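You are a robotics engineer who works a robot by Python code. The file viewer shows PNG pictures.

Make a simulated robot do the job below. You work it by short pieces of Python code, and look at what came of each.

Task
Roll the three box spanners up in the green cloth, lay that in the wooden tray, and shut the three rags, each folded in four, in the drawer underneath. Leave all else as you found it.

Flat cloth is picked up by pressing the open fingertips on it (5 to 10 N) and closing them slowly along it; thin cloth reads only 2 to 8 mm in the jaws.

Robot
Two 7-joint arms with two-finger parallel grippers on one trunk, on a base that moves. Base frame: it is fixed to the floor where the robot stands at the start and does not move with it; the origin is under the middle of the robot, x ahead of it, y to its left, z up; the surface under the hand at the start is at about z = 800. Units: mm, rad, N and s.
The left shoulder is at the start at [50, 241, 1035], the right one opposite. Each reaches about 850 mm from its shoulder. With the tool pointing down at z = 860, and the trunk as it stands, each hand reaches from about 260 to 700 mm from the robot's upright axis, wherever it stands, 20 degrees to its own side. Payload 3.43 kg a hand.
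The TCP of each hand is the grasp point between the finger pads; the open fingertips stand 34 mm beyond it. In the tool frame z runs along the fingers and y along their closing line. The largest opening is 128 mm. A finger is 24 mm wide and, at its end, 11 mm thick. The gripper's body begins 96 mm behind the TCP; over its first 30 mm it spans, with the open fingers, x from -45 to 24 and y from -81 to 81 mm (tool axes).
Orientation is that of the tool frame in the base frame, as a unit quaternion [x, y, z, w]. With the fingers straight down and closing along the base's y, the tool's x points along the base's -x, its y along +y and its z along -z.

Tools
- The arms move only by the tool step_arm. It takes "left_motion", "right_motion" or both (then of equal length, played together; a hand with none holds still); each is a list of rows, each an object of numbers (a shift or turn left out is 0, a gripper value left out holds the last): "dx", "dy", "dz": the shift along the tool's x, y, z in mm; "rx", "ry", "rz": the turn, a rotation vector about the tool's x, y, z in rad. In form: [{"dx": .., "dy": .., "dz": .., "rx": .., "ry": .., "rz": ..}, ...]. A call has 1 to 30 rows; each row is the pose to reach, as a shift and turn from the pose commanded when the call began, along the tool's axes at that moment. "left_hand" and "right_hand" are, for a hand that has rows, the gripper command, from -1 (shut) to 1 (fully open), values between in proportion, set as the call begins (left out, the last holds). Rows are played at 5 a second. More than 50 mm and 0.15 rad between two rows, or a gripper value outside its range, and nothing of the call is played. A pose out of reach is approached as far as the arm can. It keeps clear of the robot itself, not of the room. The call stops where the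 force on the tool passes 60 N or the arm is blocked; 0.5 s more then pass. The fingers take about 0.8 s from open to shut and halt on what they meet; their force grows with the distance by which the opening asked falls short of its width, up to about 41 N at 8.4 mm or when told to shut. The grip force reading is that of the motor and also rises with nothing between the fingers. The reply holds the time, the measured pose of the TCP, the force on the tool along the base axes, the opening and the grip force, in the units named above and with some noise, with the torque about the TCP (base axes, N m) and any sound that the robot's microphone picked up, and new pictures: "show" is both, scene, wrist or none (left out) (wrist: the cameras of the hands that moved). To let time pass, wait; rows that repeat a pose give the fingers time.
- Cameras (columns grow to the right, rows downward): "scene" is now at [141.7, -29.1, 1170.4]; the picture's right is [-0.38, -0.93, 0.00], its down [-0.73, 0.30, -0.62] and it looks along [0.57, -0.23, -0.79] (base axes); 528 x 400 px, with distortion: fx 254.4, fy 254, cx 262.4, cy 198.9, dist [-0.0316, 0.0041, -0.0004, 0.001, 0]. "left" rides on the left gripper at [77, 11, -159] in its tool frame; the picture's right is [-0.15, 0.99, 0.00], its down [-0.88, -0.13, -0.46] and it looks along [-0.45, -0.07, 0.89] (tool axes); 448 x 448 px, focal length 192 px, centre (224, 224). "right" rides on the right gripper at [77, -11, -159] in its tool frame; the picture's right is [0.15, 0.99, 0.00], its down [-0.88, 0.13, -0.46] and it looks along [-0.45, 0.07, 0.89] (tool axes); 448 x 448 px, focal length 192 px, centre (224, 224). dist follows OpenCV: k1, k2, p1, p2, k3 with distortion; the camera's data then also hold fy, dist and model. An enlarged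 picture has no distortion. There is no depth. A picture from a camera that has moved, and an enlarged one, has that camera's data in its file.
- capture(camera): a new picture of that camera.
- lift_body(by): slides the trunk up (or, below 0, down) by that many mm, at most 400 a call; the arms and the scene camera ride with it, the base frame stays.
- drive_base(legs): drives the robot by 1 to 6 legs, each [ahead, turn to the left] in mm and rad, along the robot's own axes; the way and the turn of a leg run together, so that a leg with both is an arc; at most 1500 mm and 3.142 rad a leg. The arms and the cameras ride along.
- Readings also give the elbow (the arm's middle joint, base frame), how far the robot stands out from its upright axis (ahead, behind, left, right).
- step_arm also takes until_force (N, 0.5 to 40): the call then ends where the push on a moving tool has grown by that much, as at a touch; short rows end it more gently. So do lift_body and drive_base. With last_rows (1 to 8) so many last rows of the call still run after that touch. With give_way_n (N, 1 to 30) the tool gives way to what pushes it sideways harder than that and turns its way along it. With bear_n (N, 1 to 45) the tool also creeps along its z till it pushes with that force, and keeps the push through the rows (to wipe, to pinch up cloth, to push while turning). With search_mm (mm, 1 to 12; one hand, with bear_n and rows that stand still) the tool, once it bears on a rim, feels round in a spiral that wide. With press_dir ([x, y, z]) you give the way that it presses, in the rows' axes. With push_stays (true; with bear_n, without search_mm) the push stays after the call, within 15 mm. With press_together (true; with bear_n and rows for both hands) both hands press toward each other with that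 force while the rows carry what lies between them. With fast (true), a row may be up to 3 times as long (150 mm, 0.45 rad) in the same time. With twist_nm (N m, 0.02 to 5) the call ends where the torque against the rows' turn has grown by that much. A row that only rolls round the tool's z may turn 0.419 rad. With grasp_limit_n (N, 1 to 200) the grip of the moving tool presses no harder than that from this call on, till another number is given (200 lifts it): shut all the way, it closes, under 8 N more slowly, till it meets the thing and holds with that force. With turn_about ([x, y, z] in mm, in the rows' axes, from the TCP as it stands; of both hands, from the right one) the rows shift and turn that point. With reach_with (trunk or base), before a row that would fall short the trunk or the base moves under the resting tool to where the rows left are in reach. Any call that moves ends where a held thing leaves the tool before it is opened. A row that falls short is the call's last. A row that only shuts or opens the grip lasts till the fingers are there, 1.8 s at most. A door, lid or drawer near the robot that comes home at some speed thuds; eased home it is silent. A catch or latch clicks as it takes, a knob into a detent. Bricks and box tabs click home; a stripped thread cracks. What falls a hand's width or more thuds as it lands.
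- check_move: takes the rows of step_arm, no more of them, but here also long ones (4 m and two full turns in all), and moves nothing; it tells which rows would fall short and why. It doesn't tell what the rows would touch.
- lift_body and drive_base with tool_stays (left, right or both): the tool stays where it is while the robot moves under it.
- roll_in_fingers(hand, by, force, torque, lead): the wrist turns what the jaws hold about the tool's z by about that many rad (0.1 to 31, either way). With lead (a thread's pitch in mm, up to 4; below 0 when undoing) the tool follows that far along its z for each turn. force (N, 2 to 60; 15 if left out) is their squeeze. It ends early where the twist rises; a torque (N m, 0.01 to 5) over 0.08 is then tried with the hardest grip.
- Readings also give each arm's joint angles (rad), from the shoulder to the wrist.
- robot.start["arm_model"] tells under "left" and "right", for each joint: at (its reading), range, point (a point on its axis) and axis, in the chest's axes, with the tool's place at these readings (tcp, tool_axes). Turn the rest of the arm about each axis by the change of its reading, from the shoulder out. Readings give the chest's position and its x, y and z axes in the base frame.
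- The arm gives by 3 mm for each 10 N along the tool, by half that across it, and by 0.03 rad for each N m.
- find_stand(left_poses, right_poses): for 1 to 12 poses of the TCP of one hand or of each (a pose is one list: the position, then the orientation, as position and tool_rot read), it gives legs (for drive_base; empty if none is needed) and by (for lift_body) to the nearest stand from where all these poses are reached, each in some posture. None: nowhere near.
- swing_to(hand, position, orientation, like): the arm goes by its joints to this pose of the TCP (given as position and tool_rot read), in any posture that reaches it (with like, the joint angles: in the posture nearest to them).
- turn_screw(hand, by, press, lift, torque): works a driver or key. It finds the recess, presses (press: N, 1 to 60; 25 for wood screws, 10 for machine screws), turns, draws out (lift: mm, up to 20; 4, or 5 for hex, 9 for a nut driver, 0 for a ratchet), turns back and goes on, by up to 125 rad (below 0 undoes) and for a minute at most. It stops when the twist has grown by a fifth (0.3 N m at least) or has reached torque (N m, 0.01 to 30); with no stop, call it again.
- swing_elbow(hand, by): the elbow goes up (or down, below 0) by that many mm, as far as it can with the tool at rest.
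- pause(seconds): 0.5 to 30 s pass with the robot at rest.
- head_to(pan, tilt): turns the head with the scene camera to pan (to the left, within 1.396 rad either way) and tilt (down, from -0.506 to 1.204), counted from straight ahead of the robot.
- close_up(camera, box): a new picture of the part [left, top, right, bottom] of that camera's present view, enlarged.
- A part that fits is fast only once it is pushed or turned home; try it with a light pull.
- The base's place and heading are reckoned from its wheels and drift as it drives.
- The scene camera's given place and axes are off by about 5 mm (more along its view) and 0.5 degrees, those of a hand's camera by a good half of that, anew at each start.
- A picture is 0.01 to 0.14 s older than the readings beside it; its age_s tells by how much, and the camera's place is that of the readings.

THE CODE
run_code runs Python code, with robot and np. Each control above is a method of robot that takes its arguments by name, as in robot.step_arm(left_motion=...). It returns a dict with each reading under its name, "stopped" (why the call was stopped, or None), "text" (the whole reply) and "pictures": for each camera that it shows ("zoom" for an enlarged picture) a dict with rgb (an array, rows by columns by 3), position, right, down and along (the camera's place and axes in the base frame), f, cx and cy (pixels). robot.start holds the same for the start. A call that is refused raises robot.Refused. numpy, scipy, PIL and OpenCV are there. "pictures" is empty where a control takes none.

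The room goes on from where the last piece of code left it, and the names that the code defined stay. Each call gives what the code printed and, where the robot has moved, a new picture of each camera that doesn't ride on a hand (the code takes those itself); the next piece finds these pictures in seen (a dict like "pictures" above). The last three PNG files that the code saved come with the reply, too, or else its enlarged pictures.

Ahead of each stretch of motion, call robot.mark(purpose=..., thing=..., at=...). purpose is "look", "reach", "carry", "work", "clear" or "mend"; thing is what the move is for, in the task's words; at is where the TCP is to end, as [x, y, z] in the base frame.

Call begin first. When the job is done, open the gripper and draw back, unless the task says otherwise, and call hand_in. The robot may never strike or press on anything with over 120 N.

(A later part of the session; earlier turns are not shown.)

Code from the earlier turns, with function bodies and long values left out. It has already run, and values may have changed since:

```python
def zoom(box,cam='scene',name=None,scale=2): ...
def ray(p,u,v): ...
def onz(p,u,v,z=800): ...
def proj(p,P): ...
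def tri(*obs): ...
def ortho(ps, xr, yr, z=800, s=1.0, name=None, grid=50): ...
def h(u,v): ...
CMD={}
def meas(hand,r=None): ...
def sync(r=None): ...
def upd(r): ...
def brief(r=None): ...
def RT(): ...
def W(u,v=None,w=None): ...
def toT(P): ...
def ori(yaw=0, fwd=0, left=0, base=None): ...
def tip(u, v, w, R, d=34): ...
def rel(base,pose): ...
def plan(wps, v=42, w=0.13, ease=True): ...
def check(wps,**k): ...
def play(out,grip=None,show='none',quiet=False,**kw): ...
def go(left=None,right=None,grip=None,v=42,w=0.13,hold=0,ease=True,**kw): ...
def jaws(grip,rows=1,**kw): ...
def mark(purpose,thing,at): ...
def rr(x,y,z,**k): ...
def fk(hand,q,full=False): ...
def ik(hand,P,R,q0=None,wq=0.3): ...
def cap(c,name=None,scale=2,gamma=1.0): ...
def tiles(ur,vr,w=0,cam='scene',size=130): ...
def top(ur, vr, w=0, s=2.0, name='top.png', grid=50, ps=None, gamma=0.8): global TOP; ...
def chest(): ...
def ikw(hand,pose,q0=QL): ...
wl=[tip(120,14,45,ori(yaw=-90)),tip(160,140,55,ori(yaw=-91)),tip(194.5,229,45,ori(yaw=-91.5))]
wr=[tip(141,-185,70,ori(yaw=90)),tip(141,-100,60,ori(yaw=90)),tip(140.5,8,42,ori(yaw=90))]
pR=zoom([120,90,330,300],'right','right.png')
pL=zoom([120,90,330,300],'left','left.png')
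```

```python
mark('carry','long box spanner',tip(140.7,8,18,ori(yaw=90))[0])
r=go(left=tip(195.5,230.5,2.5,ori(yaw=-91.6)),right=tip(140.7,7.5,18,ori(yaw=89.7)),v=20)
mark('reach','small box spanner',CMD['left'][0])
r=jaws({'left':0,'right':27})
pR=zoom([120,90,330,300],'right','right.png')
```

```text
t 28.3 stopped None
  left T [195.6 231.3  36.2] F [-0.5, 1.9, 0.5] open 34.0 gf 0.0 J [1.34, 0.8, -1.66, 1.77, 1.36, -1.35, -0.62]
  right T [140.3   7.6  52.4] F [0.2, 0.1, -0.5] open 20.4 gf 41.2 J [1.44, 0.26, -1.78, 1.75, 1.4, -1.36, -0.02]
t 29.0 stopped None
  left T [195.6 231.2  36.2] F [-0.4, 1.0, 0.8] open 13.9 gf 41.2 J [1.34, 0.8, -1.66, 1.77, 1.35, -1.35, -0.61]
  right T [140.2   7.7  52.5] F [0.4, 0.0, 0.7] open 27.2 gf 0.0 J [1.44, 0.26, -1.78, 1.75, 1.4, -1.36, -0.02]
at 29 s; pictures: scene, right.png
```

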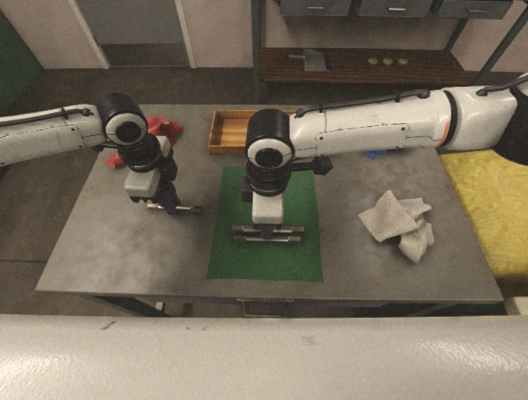

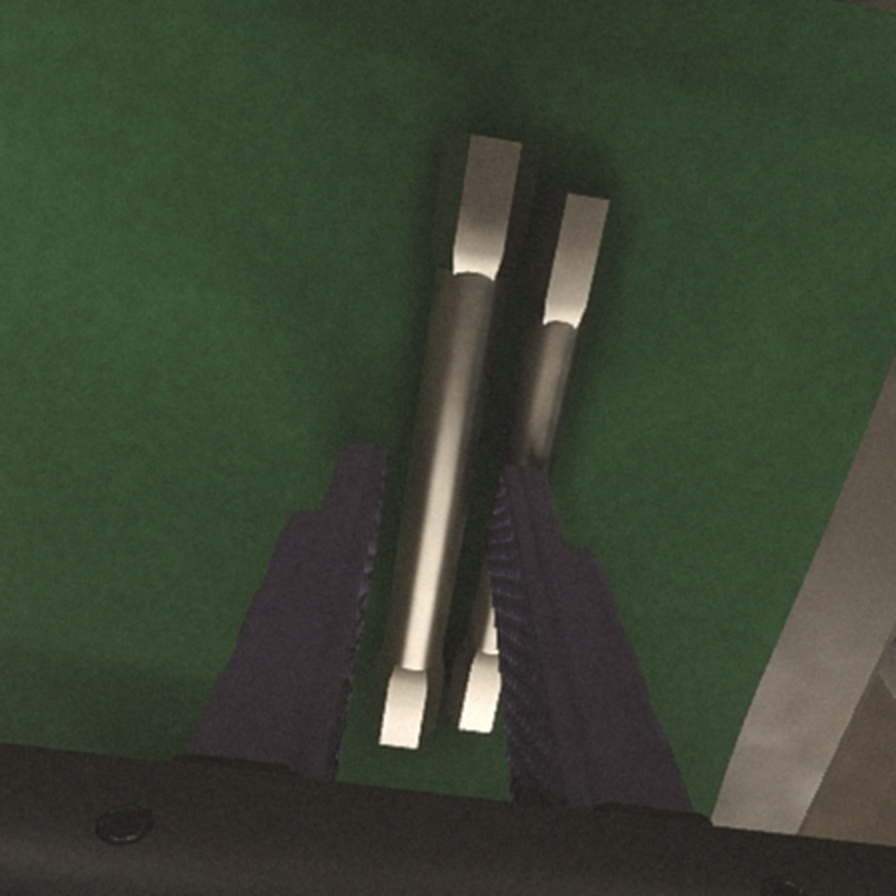

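```python
wl=[tip(193,222,45,ori(yaw=-91)),tip(160,130,58,ori(yaw=-90)),tip(129,8,40,ori(yaw=-90))]
wr=[tip(138,-5,52,ori(yaw=90)),tip(100,-105,60,ori(yaw=90)),tip(55,-160,55,ori(yaw=90))]
print(check({'left':wl,'right':wr}))
mark('carry','small box spanner',tip(129,8,21,ori(yaw=-90))[0])
r=go(left=wl,right=wr,grip={'right':46})
pL=zoom([120,90,330,300],'left','left.png')
_=top((70,190),(-110,120),w=17,s=4,name='a.png',grid=10)
```

```text
every row is in reach
t 31.2 stopped None
  left T [128.9   8.9  74.2] F [0.0, 1.1, 0.4] open 13.9 gf 40.8 J [1.4, 0.22, -1.66, 1.76, 1.38, -1.48, -0.04]
  right T [  55.6 -159.5   88.5] F [-0.4, 2.2, 0.4] open 46.2 gf 0.0 J [1.53, 0.88, -1.83, 2.37, 1.35, -1.39, -0.04]
at 31 s; pictures: scene, left.png, a.png
```

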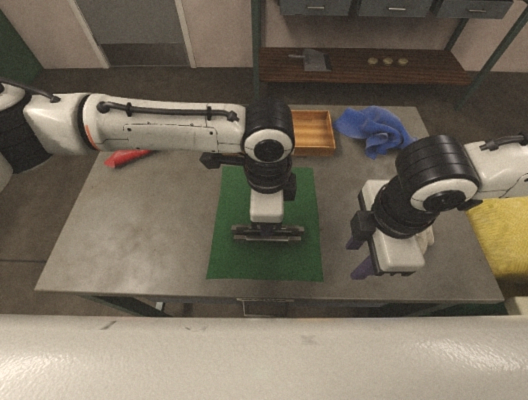

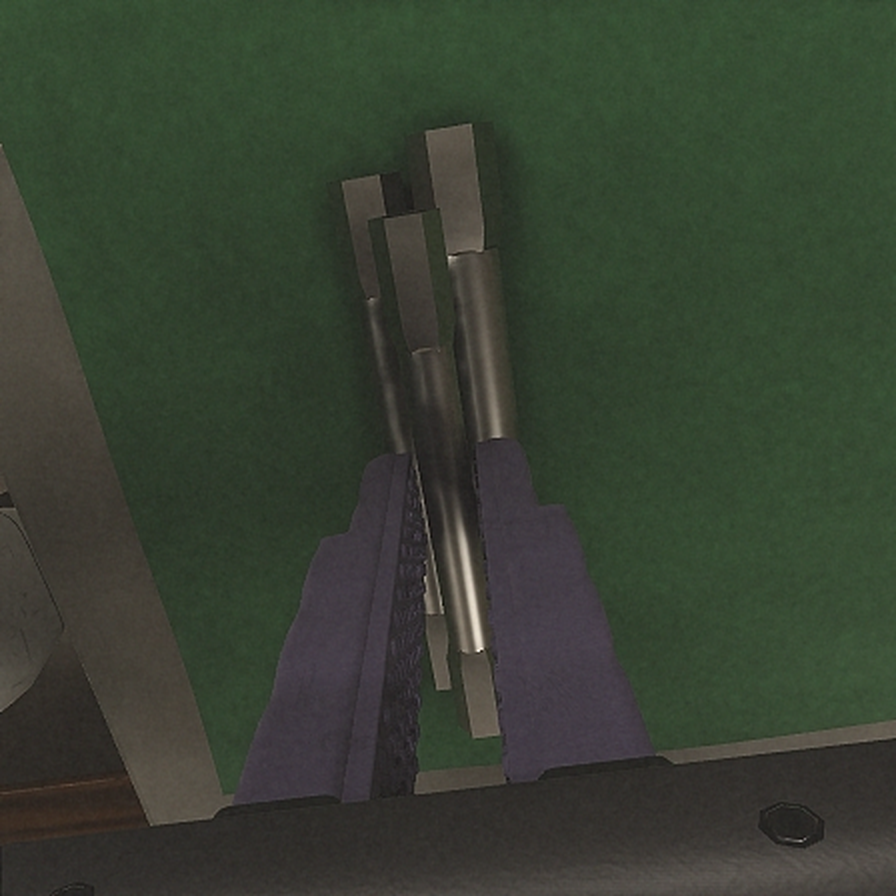

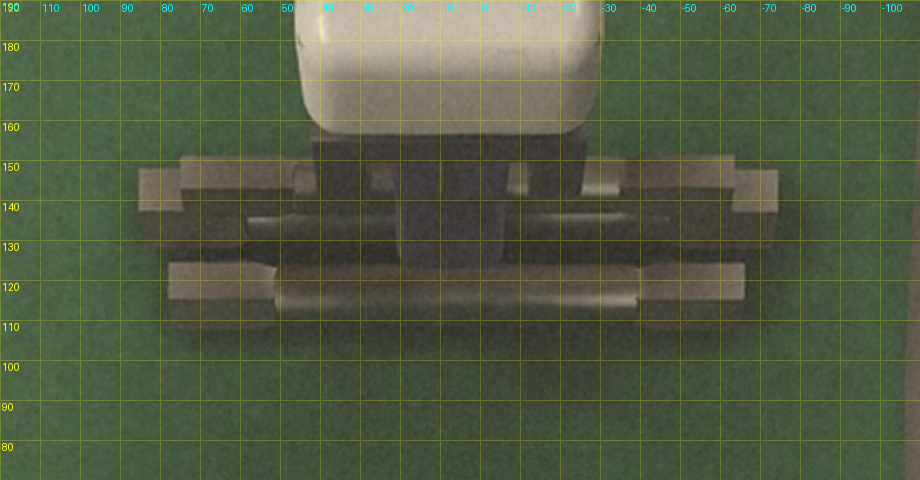

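```python
mark('carry','small box spanner',tip(129.3,7.5,20.3,ori(yaw=-90))[0])
r=go(left=tip(129.3,7.5,20.3,ori(yaw=-90)),v=15,quiet=True)
r=jaws({'left':24})
wl=[tip(127,10,48,ori(yaw=-90)),tip(85,65,45,ori(yaw=-90)),tip(53,76,14,ori(yaw=-90))]
wr=[tip(55,-140,52,ori(yaw=90)),tip(54,-80,40,ori(yaw=90)),tip(53,-60,14,ori(yaw=90))]
print(check({'left':wl,'right':wr}))
```

```text
t 32.7 stopped None
  left T [128.8   7.6  54.8] F [-1.0, 1.2, 0.7] open 23.8 gf 0.1 J [1.36, 0.22, -1.68, 1.74, 1.34, -1.46, -0.05]
  right T [  55.8 -159.5   88.6] F [-0.3, 2.2, 0.5] open 46.2 gf 0.0 J [1.54, 0.88, -1.83, 2.37, 1.35, -1.39, -0.04]
every row is in reach
at 33 s; pictures: scene
```

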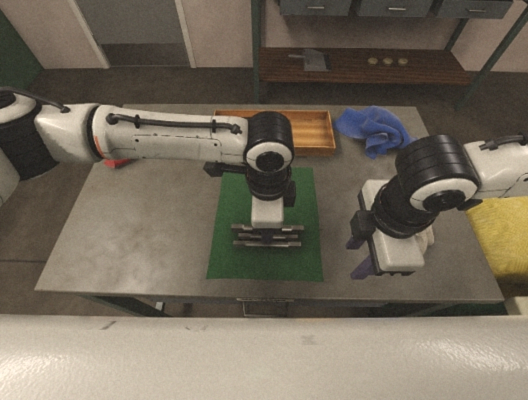

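```python
mark('reach','green cloth',wl[-1][0])
r=go(left=wl,right=wr,grip={'left':30,'right':30},v=32)
pL=zoom([120,90,330,300],'left','left.png'); pR=zoom([120,90,330,300],'right','right.png')
_=top((0,190),(-140,150),w=1,s=3.5,name='a.png',grid=10)
```

```text
t 34.4 stopped None
  left T [52.9 76.1 47.9] F [0.3, 1.3, 0.7] open 29.9 gf 0.0 J [1.33, 0.45, -1.74, 2.14, 1.24, -1.46, 0.13]
  right T [ 53.4 -60.   48.1] F [-1.1, 0.2, 1.6] open 30.3 gf 0.0 J [1.41, 0.48, -1.82, 2.17, 1.26, -1.39, 0.18]
at 34 s; pictures: scene, left.png, right.png, a.png
```

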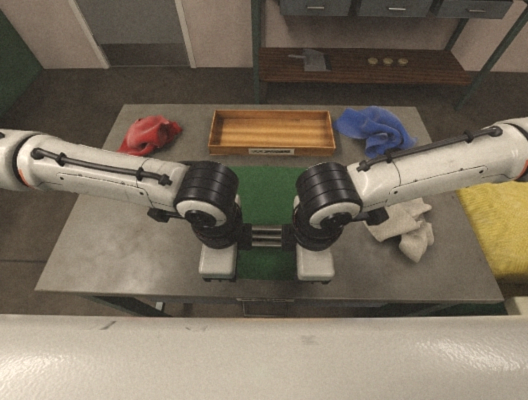

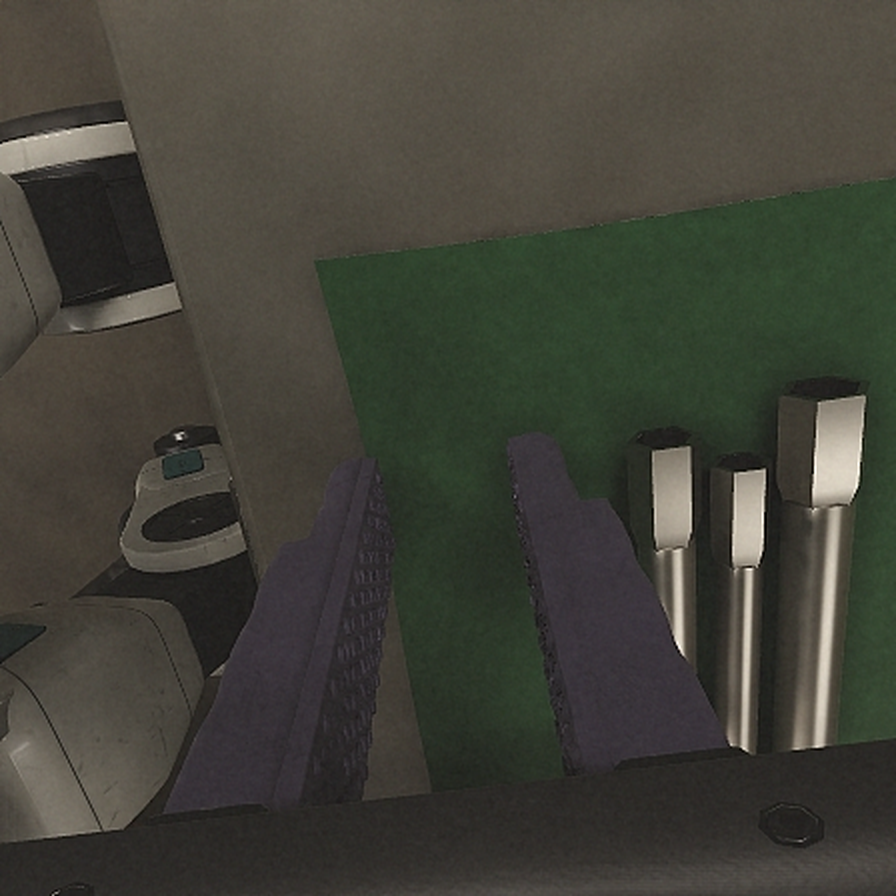

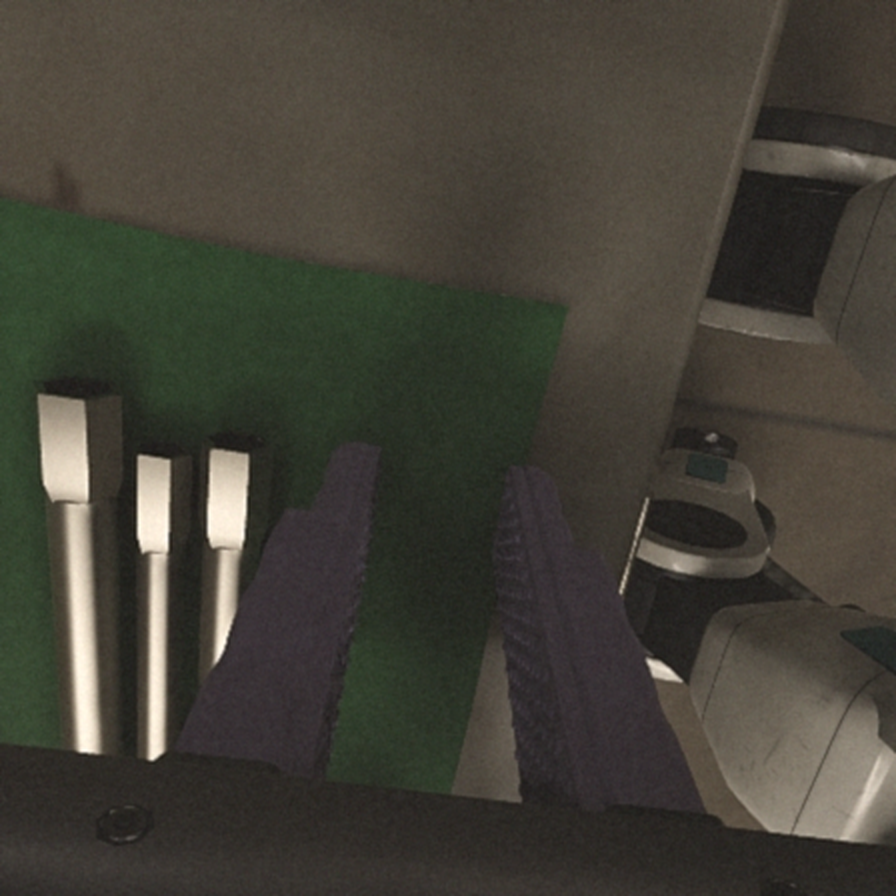

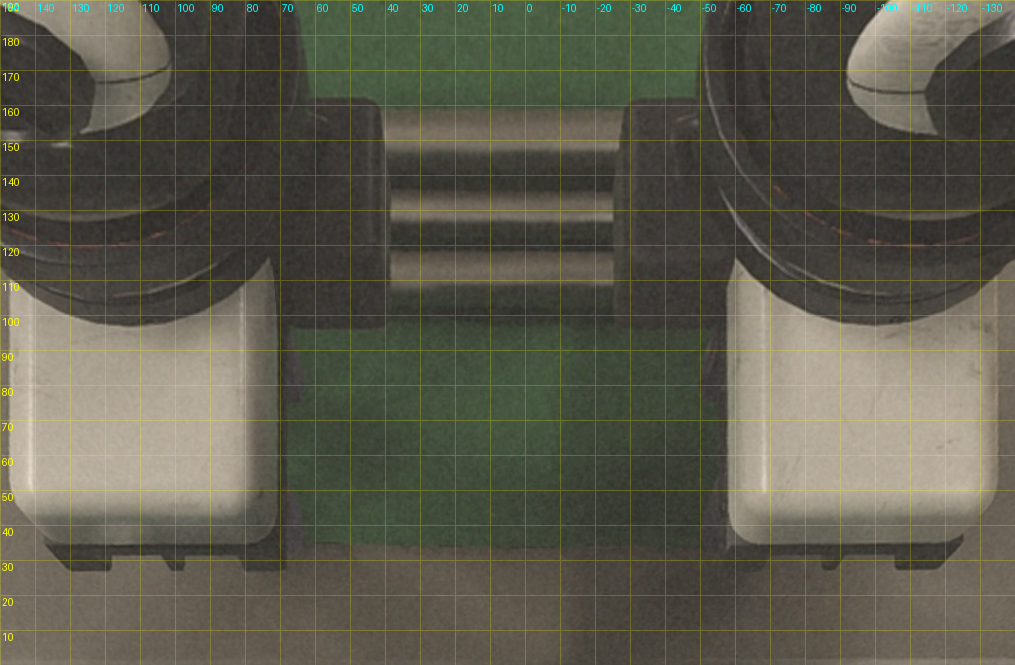

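```python
for nm,p,uv,w_ in [('mid L',pL,(671,447),17),('small L',pL,(749,470),14.5),('big L',pL,(839,398),19.5),('corner L',pL,(316,260),1),('edge',pL,(430,790),1),
                   ('mid R',pR,(229,450),17),('small R',pR,(153,457),14.5),('big R',pR,(62,398),19.5),('corner R',pR,(567,307),1),('edge',pR,(453,790),1)]:
    print(nm,toT(onz(p,*h(*uv),800+w_)))
```

```text
mid L [109.4  82.2  17. ]
small L [128.9  72.4  14.5]
big L [147.5  89.3  19.5]
corner L [ 31.5 134.9   1. ]
edge [ 32.7 -29.6   1. ]
mid R [108.  -64.8  17. ]
small R [127.1 -59.2  14.5]
big R [146.3 -72.5  19.5]
corner R [  31.7 -107.7    1. ]
edge [35.2 46.7  1. ]
at 34 s; pictures: none, as the robot has not moved
```

```python
mark('reach','green cloth',tip(53,76,0,ori(yaw=-90))[0])
r=go(left=tip(53,76,-4,ori(yaw=-90)),right=tip(53,-60,-4,ori(yaw=90)),v=4,until_force=5)
print(r['text'][:300])
```

```text
t 36.0 stopped stopped in row 6 (right hand): the force on the tool changed by as much as was asked; the commanded pose now lies on the row's line, as far along as the tool got
  left T [52.9 76.  35.7] F [0.0, 1.1, 1.1] open 29.9 gf 0.0 J [1.31, 0.45, -1.76, 2.12, 1.21, -1.44, 0.12]
  right T [ 53.1 -59.7  35.7] F [-1.3, 1.1, 2.8] open 30.3 gf 0.1 J [1.4, 0.47, -1.86, 2.15, 1.24, -1.36, 0.19]
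t: 36.0
left_position: [513.9, -123.3, 835.7]
left_tool_rot: [0.743, 0.669, -0.001, 0.0]
left_contact_force: [0.0, 1.1, 1.1]
left_moment: [-0.09, -0.17, 0.07]
left_opening: 29.9
left_gripper_force: 0.0
left_joint angles: [1.309, 0.449, -1.761, 2.121, 1.21, -1.442, 0.124]
left_elbow: [563.0, 170.0, 1
at 36 s; pictures: scene
```

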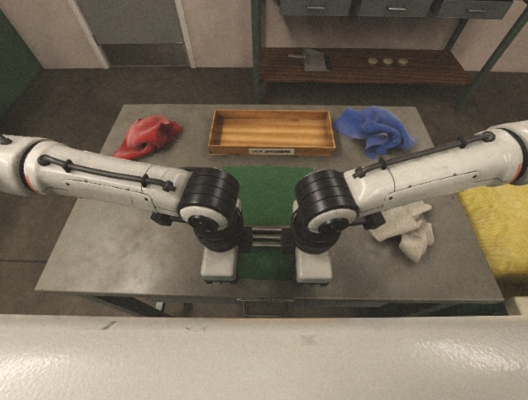

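```python
r=play({'left':[tip(53,76,-0.9,ori(yaw=-90))]*2,'right':[tip(53,-60,-0.9,ori(yaw=90))]*2})
```

```text
t 36.5 stopped None
  left T [52.9 76.  35.3] F [0.0, 1.1, 5.9] open 29.9 gf 0.1 J [1.31, 0.45, -1.76, 2.12, 1.2, -1.44, 0.12]
  right T [ 53.2 -59.8  35.4] F [-0.7, 0.6, 10.8] open 30.3 gf 0.0 J [1.38, 0.48, -1.84, 2.15, 1.22, -1.38, 0.18]
at 37 s; pictures: scene
```

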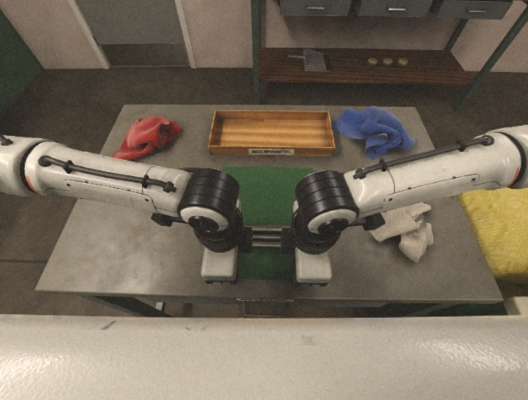

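```python
mark('work','green cloth',tip(53,76,0,ori(yaw=-90))[0])
r=play({'left':[tip(53,76,-1.5,ori(yaw=-90))]*5,'right':[tip(53,-60,-0.6,ori(yaw=90))]*5},{'left':0,'right':0},grasp_limit_n=7.5)
pL=zoom([150,120,300,270],'left','left.png'); pR=zoom([150,120,300,270],'right','right.png')
```

```text
t 39.9 stopped None
  left T [53.4 75.8 35.4] F [1.8, 0.3, 8.8] open 6.1 gf 6.0 J [1.31, 0.45, -1.76, 2.12, 1.2, -1.44, 0.13]
  right T [ 52.4 -59.6  35.5] F [0.0, -0.6, 5.8] open 7.1 gf 13.2 J [1.38, 0.48, -1.84, 2.16, 1.22, -1.38, 0.2]
at 40 s; pictures: scene, left.png, right.png
```

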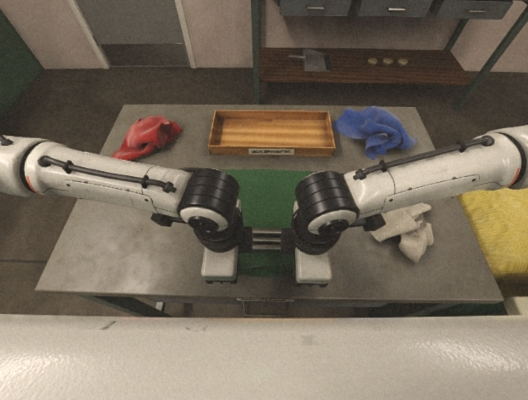

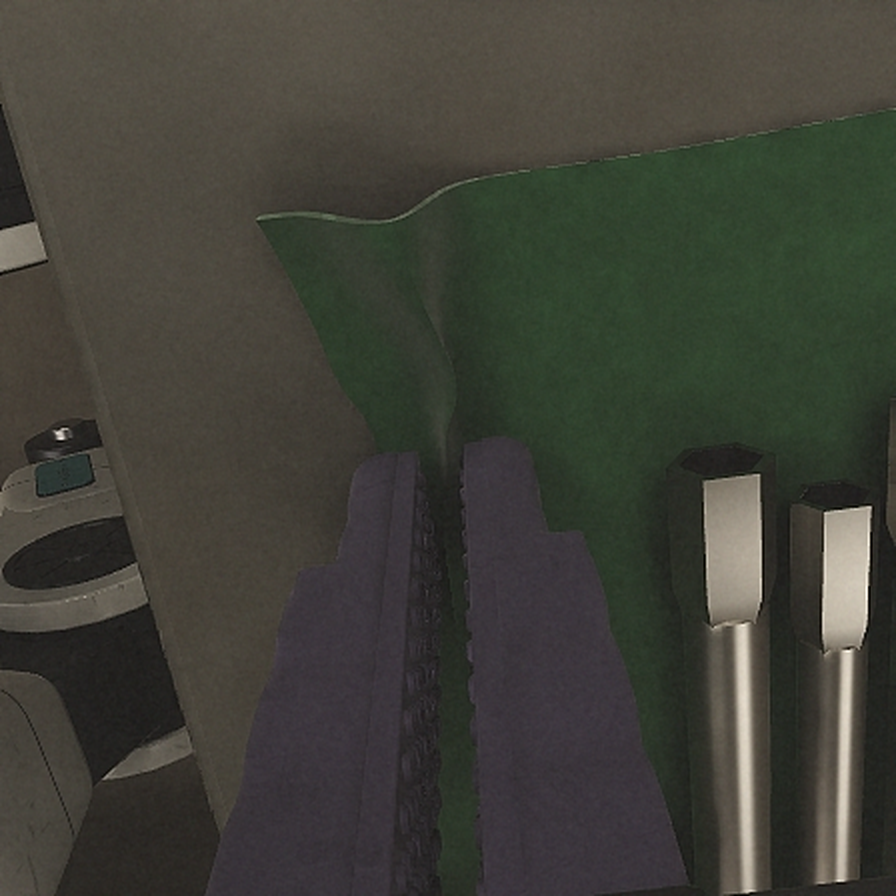

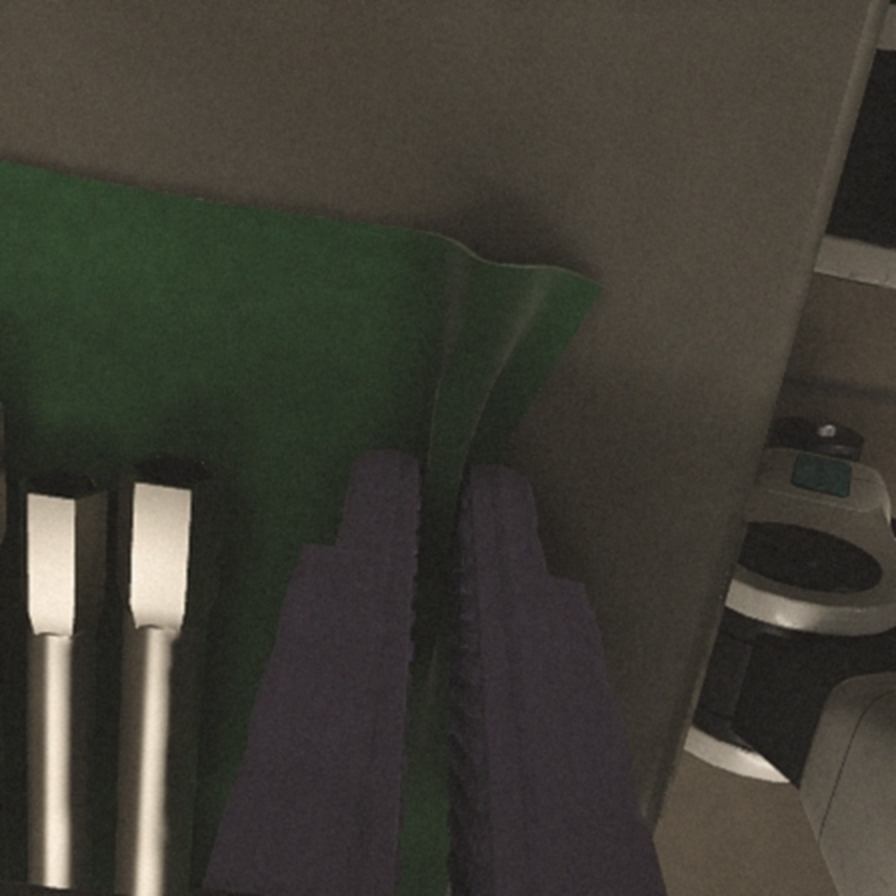

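```python
r=play({'left':[tip(53,76,0,ori(yaw=-90))]*2,'right':[tip(53,-60,0,ori(yaw=90))]*2},{'left':0,'right':0},grasp_limit_n=200)
pL=zoom([120,90,330,300],'left','left.png'); pR=zoom([120,90,330,300],'right','right.png')
```

```text
t 40.4 stopped None
  left T [53.2 75.9 35.5] F [2.2, 0.2, 6.0] open 5.8 gf 4.0 J [1.31, 0.45, -1.76, 2.12, 1.2, -1.44, 0.13]
  right T [ 52.4 -59.6  35.5] F [-0.1, -0.4, 5.8] open 7.1 gf 13.5 J [1.38, 0.48, -1.84, 2.16, 1.22, -1.38, 0.2]
at 40 s; pictures: scene, left.png, right.png
```

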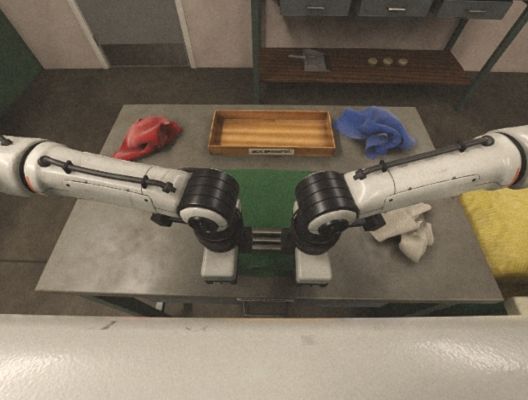

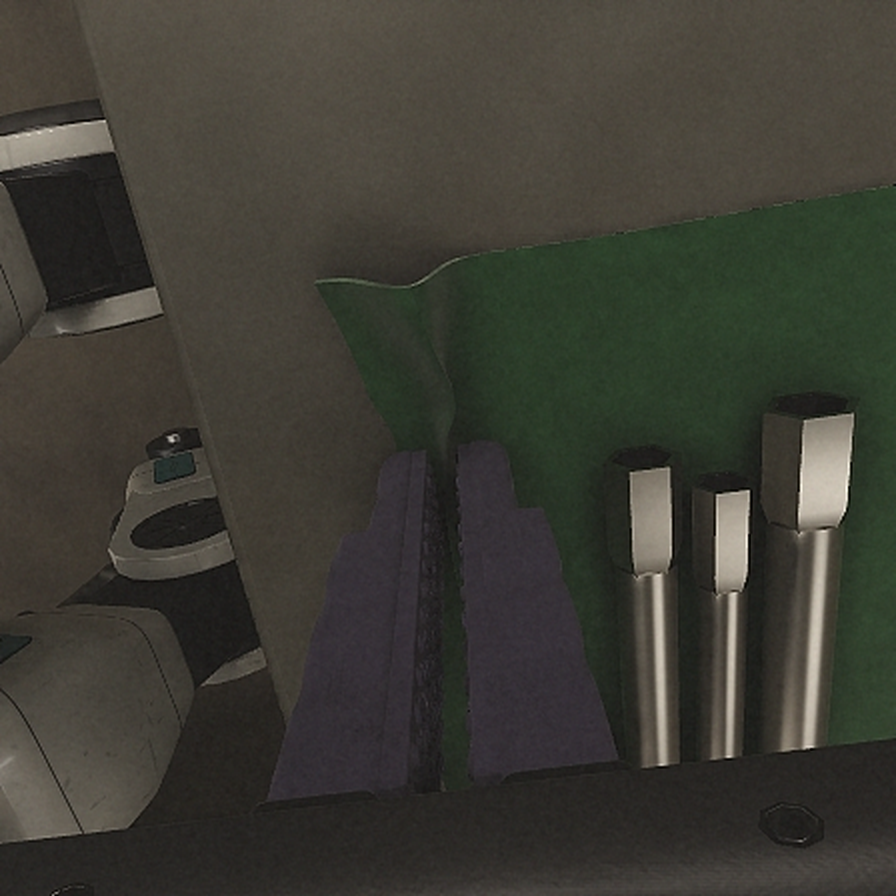

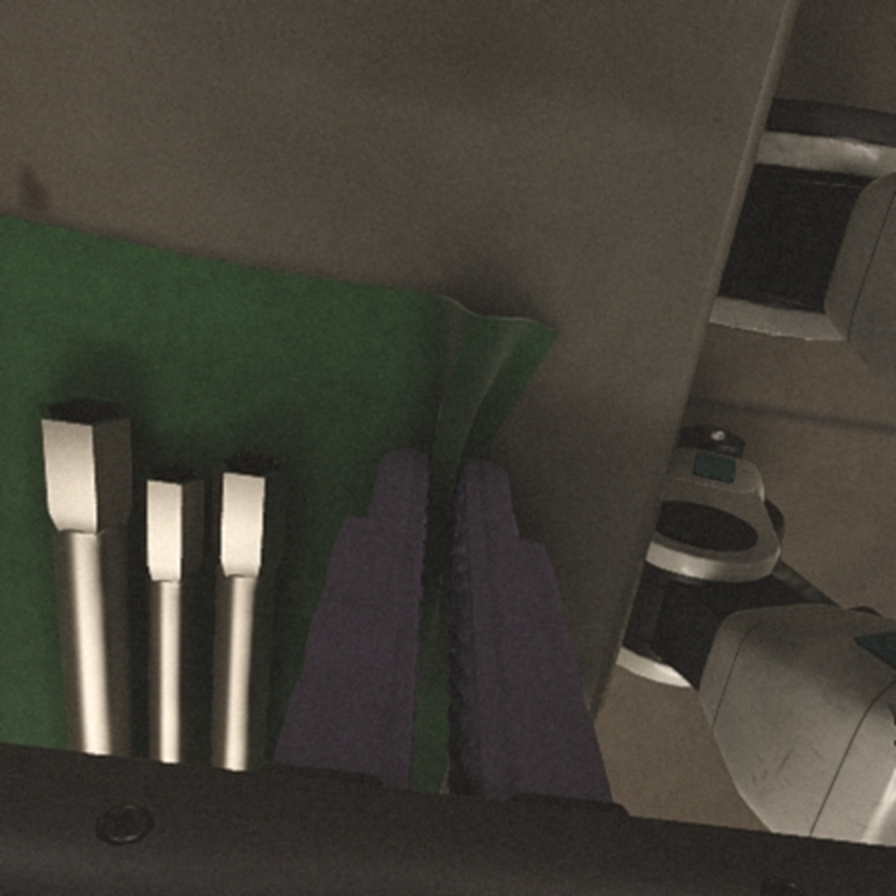

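```python
for nm,p,uv,w_ in [('mid L',pL,(651,468),17),('big L',pL,(829,416),19.5),('mid R',pR,(244,475),17),('big R',pR,(66,420),19.5)]:
    print(nm,toT(onz(p,*h(*uv),800+w_)))
r=play({'left':[tip(53,76,0.8,ori(yaw=-90))]*3,'right':[tip(53,-60,0.8,ori(yaw=90))]*3},{'left':0,'right':0},grasp_limit_n=200)
```

```text
mid L [102.2  82.4  17. ]
big L [140.6  89.7  19.5]
mid R [100.5 -64.3  17. ]
big R [139.  -72.7  19.5]
t 41.3 stopped None
  left T [52.5 75.8 35.6] F [2.3, 0.4, 3.6] open 1.7 gf 41.0 J [1.31, 0.45, -1.76, 2.12, 1.2, -1.44, 0.13]
  right T [ 52.4 -60.   35.6] F [0.3, 0.5, 3.3] open 7.1 gf 13.5 J [1.38, 0.48, -1.84, 2.16, 1.22, -1.38, 0.2]
at 41 s; pictures: scene
```

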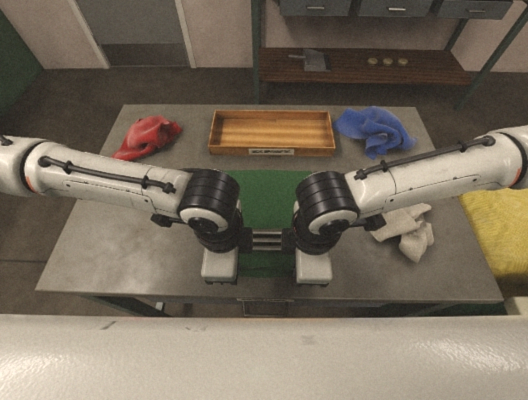

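```python
r=play({'right':[tip(53,-60,1.0,ori(yaw=90))]*1},{'right':0},grasp_limit_n=200)
print(r['text'][-400:])
```

```text
t 41.6 stopped None
  left T [52.5 75.8 35.6] F [2.3, 0.1, 3.8] open 1.7 gf 41.2 J [1.31, 0.45, -1.76, 2.12, 1.2, -1.44, 0.13]
  right T [ 52.4 -60.   35.5] F [0.3, 0.5, 3.4] open 7.1 gf 13.5 J [1.38, 0.48, -1.84, 2.16, 1.22, -1.38, 0.2]
-1.377, 0.195]
right_elbow: [506.0, -553.0, 1136.0]
right joints allow a turn about the tool's z of: [3.142, -3.316]
trunk travel left (down, up): [-366.0, 35.0]
robot x, y, heading: [205.4, -161.5, -0.084]
stands out: [390.0, 280.0, 420.0, 430.0]
chest position: [208.3, -160.5, 1196.1]
chest axes: [[0.9968, -0.0798, 0.0002], [0.0798, 0.9968, 0.0], [-0.0002, 0.0, 1.0]]
head pan, tilt: [0.0, 1.002]
at 42 s; pictures: scene
```

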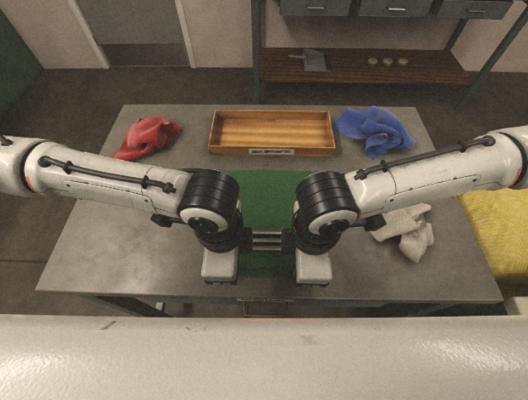

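```python
r=play({'right':[tip(53,-60,0.3,ori(yaw=90))]*3},{'right':0},grasp_limit_n=40)
if r['right_opening']>5:
    r=play({'right':[tip(53,-60,-0.3,ori(yaw=90))]*1},{'right':13},grasp_limit_n=200)
    r=play({'right':[tip(53,-60,-0.3,ori(yaw=90))]*1},{'right':0})
pR=zoom([150,120,300,270],'right','right.png')
```

```text
t 42.3 stopped None
  left T [52.5 75.8 35.6] F [2.3, 0.1, 4.0] open 1.7 gf 41.3 J [1.31, 0.45, -1.76, 2.12, 1.2, -1.44, 0.13]
  right T [ 52.4 -60.   35.5] F [0.3, 0.5, 3.4] open 7.1 gf 13.2 J [1.38, 0.48, -1.84, 2.16, 1.22, -1.38, 0.2]
t 42.9 stopped None
  left T [52.4 75.9 35.6] F [2.2, 0.2, 4.2] open 1.7 gf 40.8 J [1.31, 0.45, -1.76, 2.12, 1.2, -1.44, 0.13]
  right T [ 53.2 -59.7  35.5] F [-1.2, 0.0, 6.1] open 13.3 gf 0.1 J [1.38, 0.48, -1.84, 2.15, 1.22, -1.38, 0.19]
t 48.1 stopped None
  left T [52.4 75.9 35.6] F [2.2, 0.2, 4.2] open 1.7 gf 41.0 J [1.31, 0.45, -1.76, 2.12, 1.2, -1.44, 0.13]
  right T [ 52.8 -59.8  35.5] F [-0.6, 1.1, 6.5] open 6.8 gf 17.9 J [1.37, 0.48, -1.84, 2.16, 1.22, -1.37, 0.19]
at 48 s; pictures: scene, right.png
```

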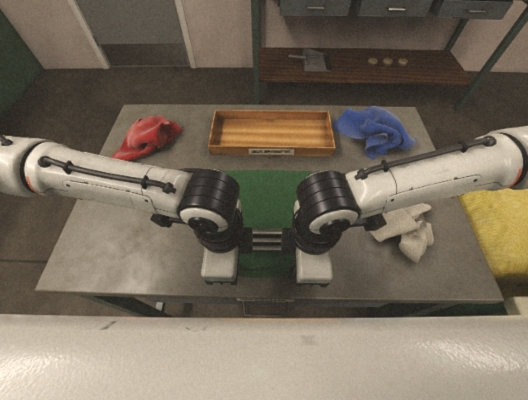

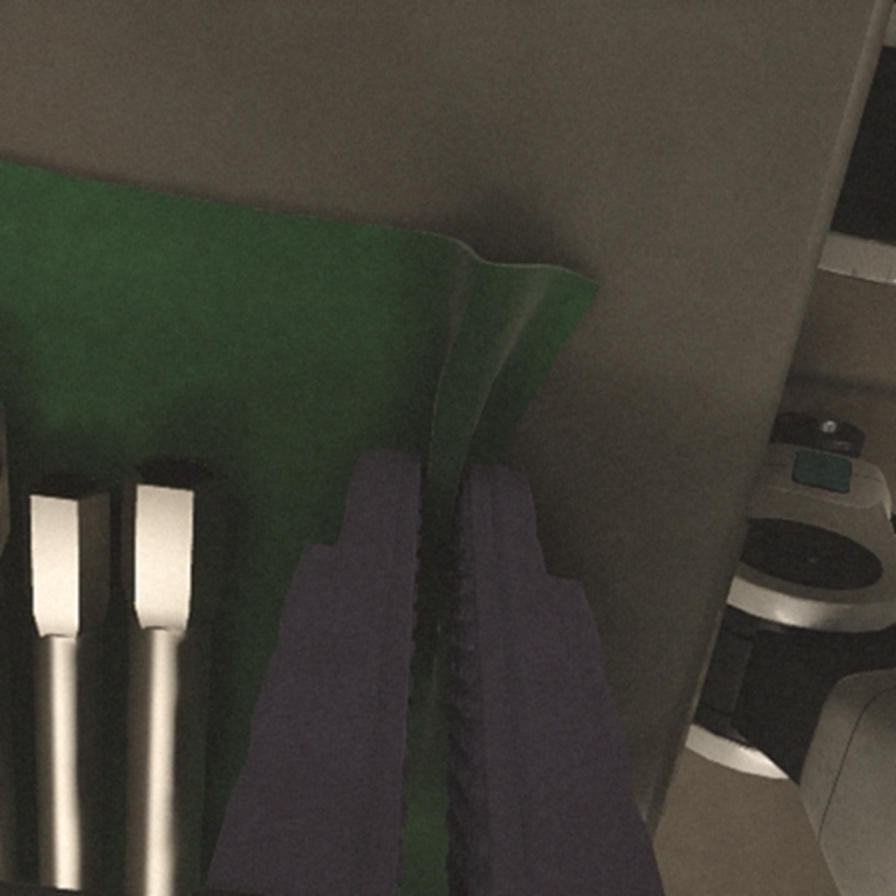

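```python
def both(u,w_,fwd,vl=76,vr=-60): return tip(u,vl,w_,ori(yaw=-90,fwd=fwd)),tip(u,vr,w_,ori(yaw=90,fwd=fwd))
pts=[(56,12,-2),(63,25,-10),(76,36,-20),(92,40,-30),(110,37,-40),(124,35,-48)]
wl=[both(*q)[0] for q in pts]; wr=[both(*q)[1] for q in pts]
print(check({'left':wl,'right':wr}))
mark('work','green cloth',wl[-1][0])
r=go(left=wl,right=wr,v=22,w=0.085)
pL=zoom([120,90,330,300],'left','left.png'); pR=zoom([120,90,330,300],'right','right.png')
zoom([195,190,335,295],'scene','z.png');
```

```text
every row is in reach
t 50.9 stopped None
  left T [149.   76.   57.4] F [-2.6, 0.2, 1.0] open 1.7 gf 41.0 J [1.24, 0.04, -1.59, 0.74, 1.92, -1.95, -0.83]
  right T [148.8 -59.9  57.7] F [-4.3, 2.1, 0.3] open 6.5 gf 16.2 J [1.27, 0.14, -1.65, 0.85, 2.0, -1.9, -0.78]
at 51 s; pictures: scene, left.png, right.png, z.png
```

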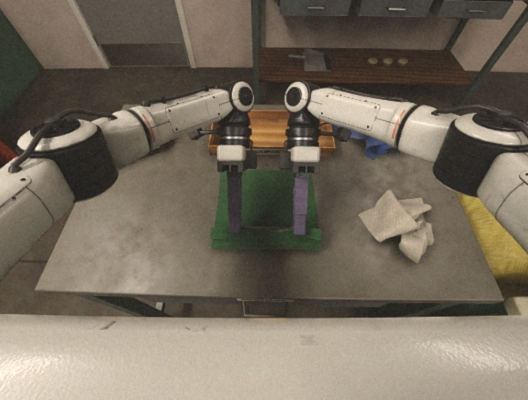

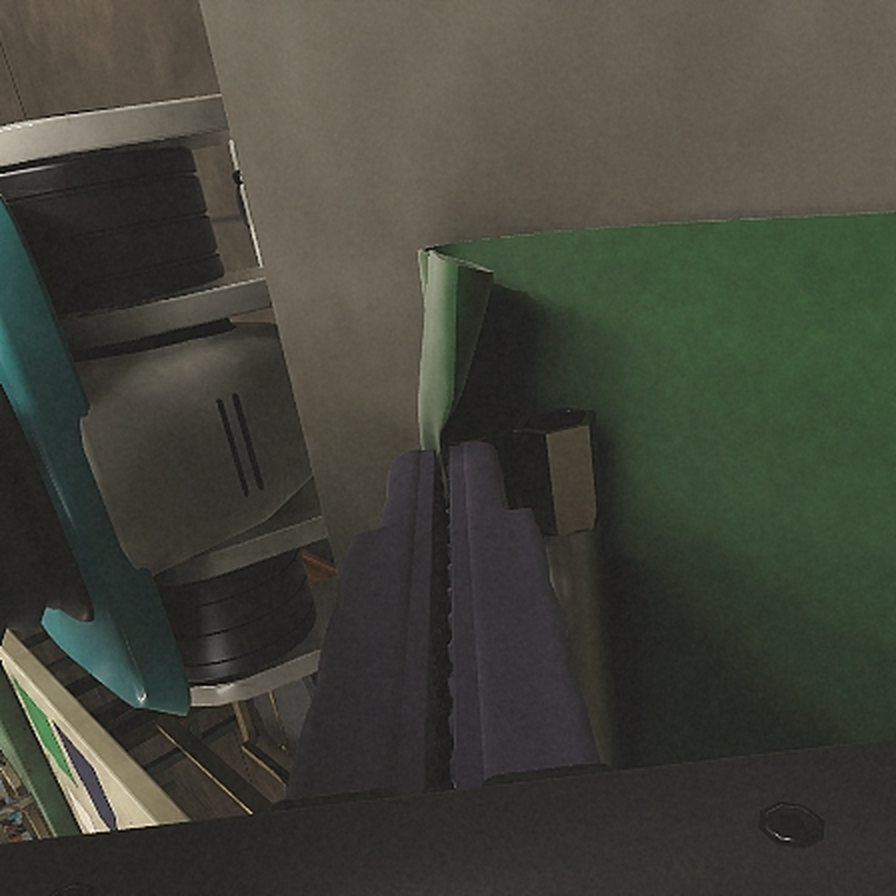

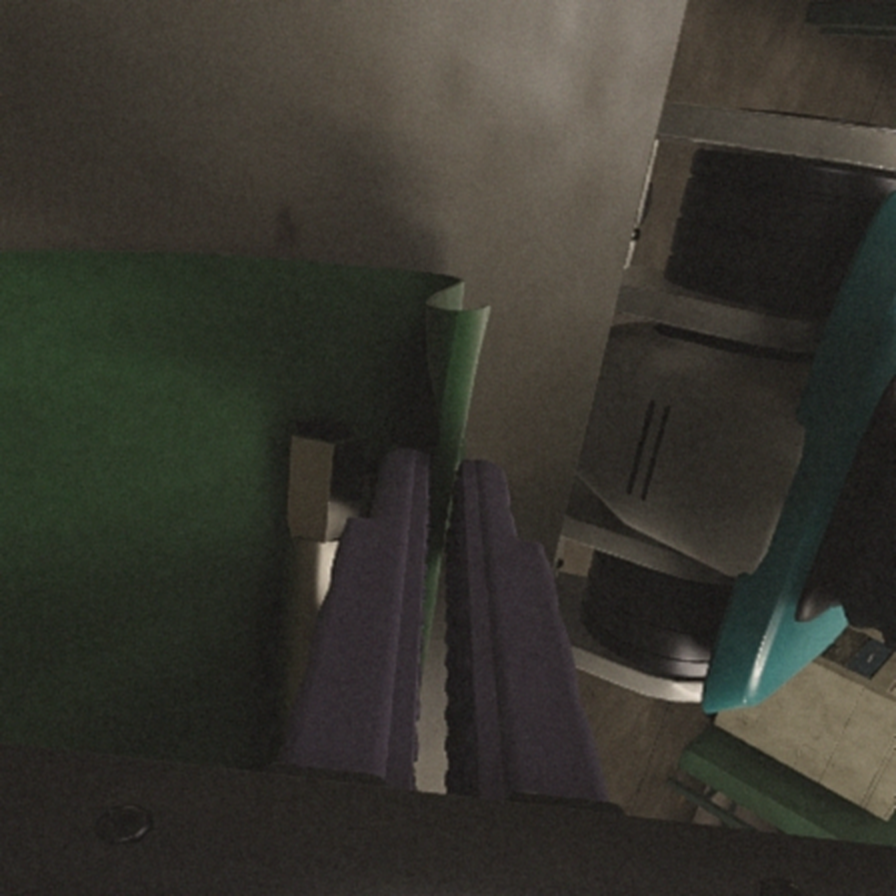

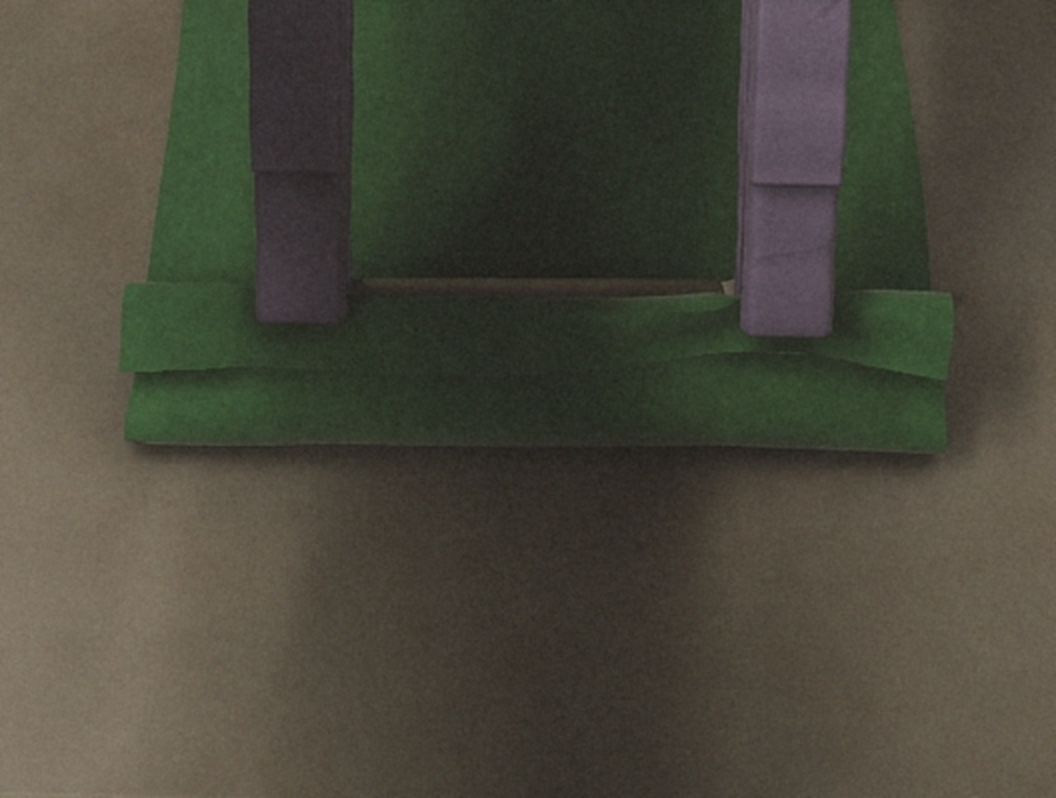

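```python
for nm,p,uv,w_ in [('big L',pL,(571,428),19.5),('big R',pR,(313,439),19.5)]:
    print(nm,toT(onz(p,*h(*uv),800+w_)))
a,b=both(150,33,-45)
print(check({'left':[a],'right':[b]}))
mark('work','green cloth',a[0])
r=go(left=a,right=b,v=8,w=0.05)
pL=zoom([120,90,330,300],'left','left.png'); pR=zoom([120,90,330,300],'right','right.png')
_=top((50,350),(-140,150),w=15,s=3,name='a.png',grid=10)
```

```text
big L [155.1  93.8  19.5]
big R [155.8 -74.3  19.5]
every row is in reach
t 52.5 stopped None
  left T [174.1  75.9  57.2] F [-3.3, 1.0, 0.4] open 1.7 gf 41.2 J [1.27, -0.04, -1.6, 0.57, 1.87, -1.96, -0.93]
  right T [174.3 -60.1  57.2] F [-3.5, 2.6, -1.2] open 6.5 gf 16.2 J [1.29, 0.08, -1.65, 0.72, 1.95, -1.91, -0.86]
at 53 s; pictures: scene, left.png, right.png, a.png
```

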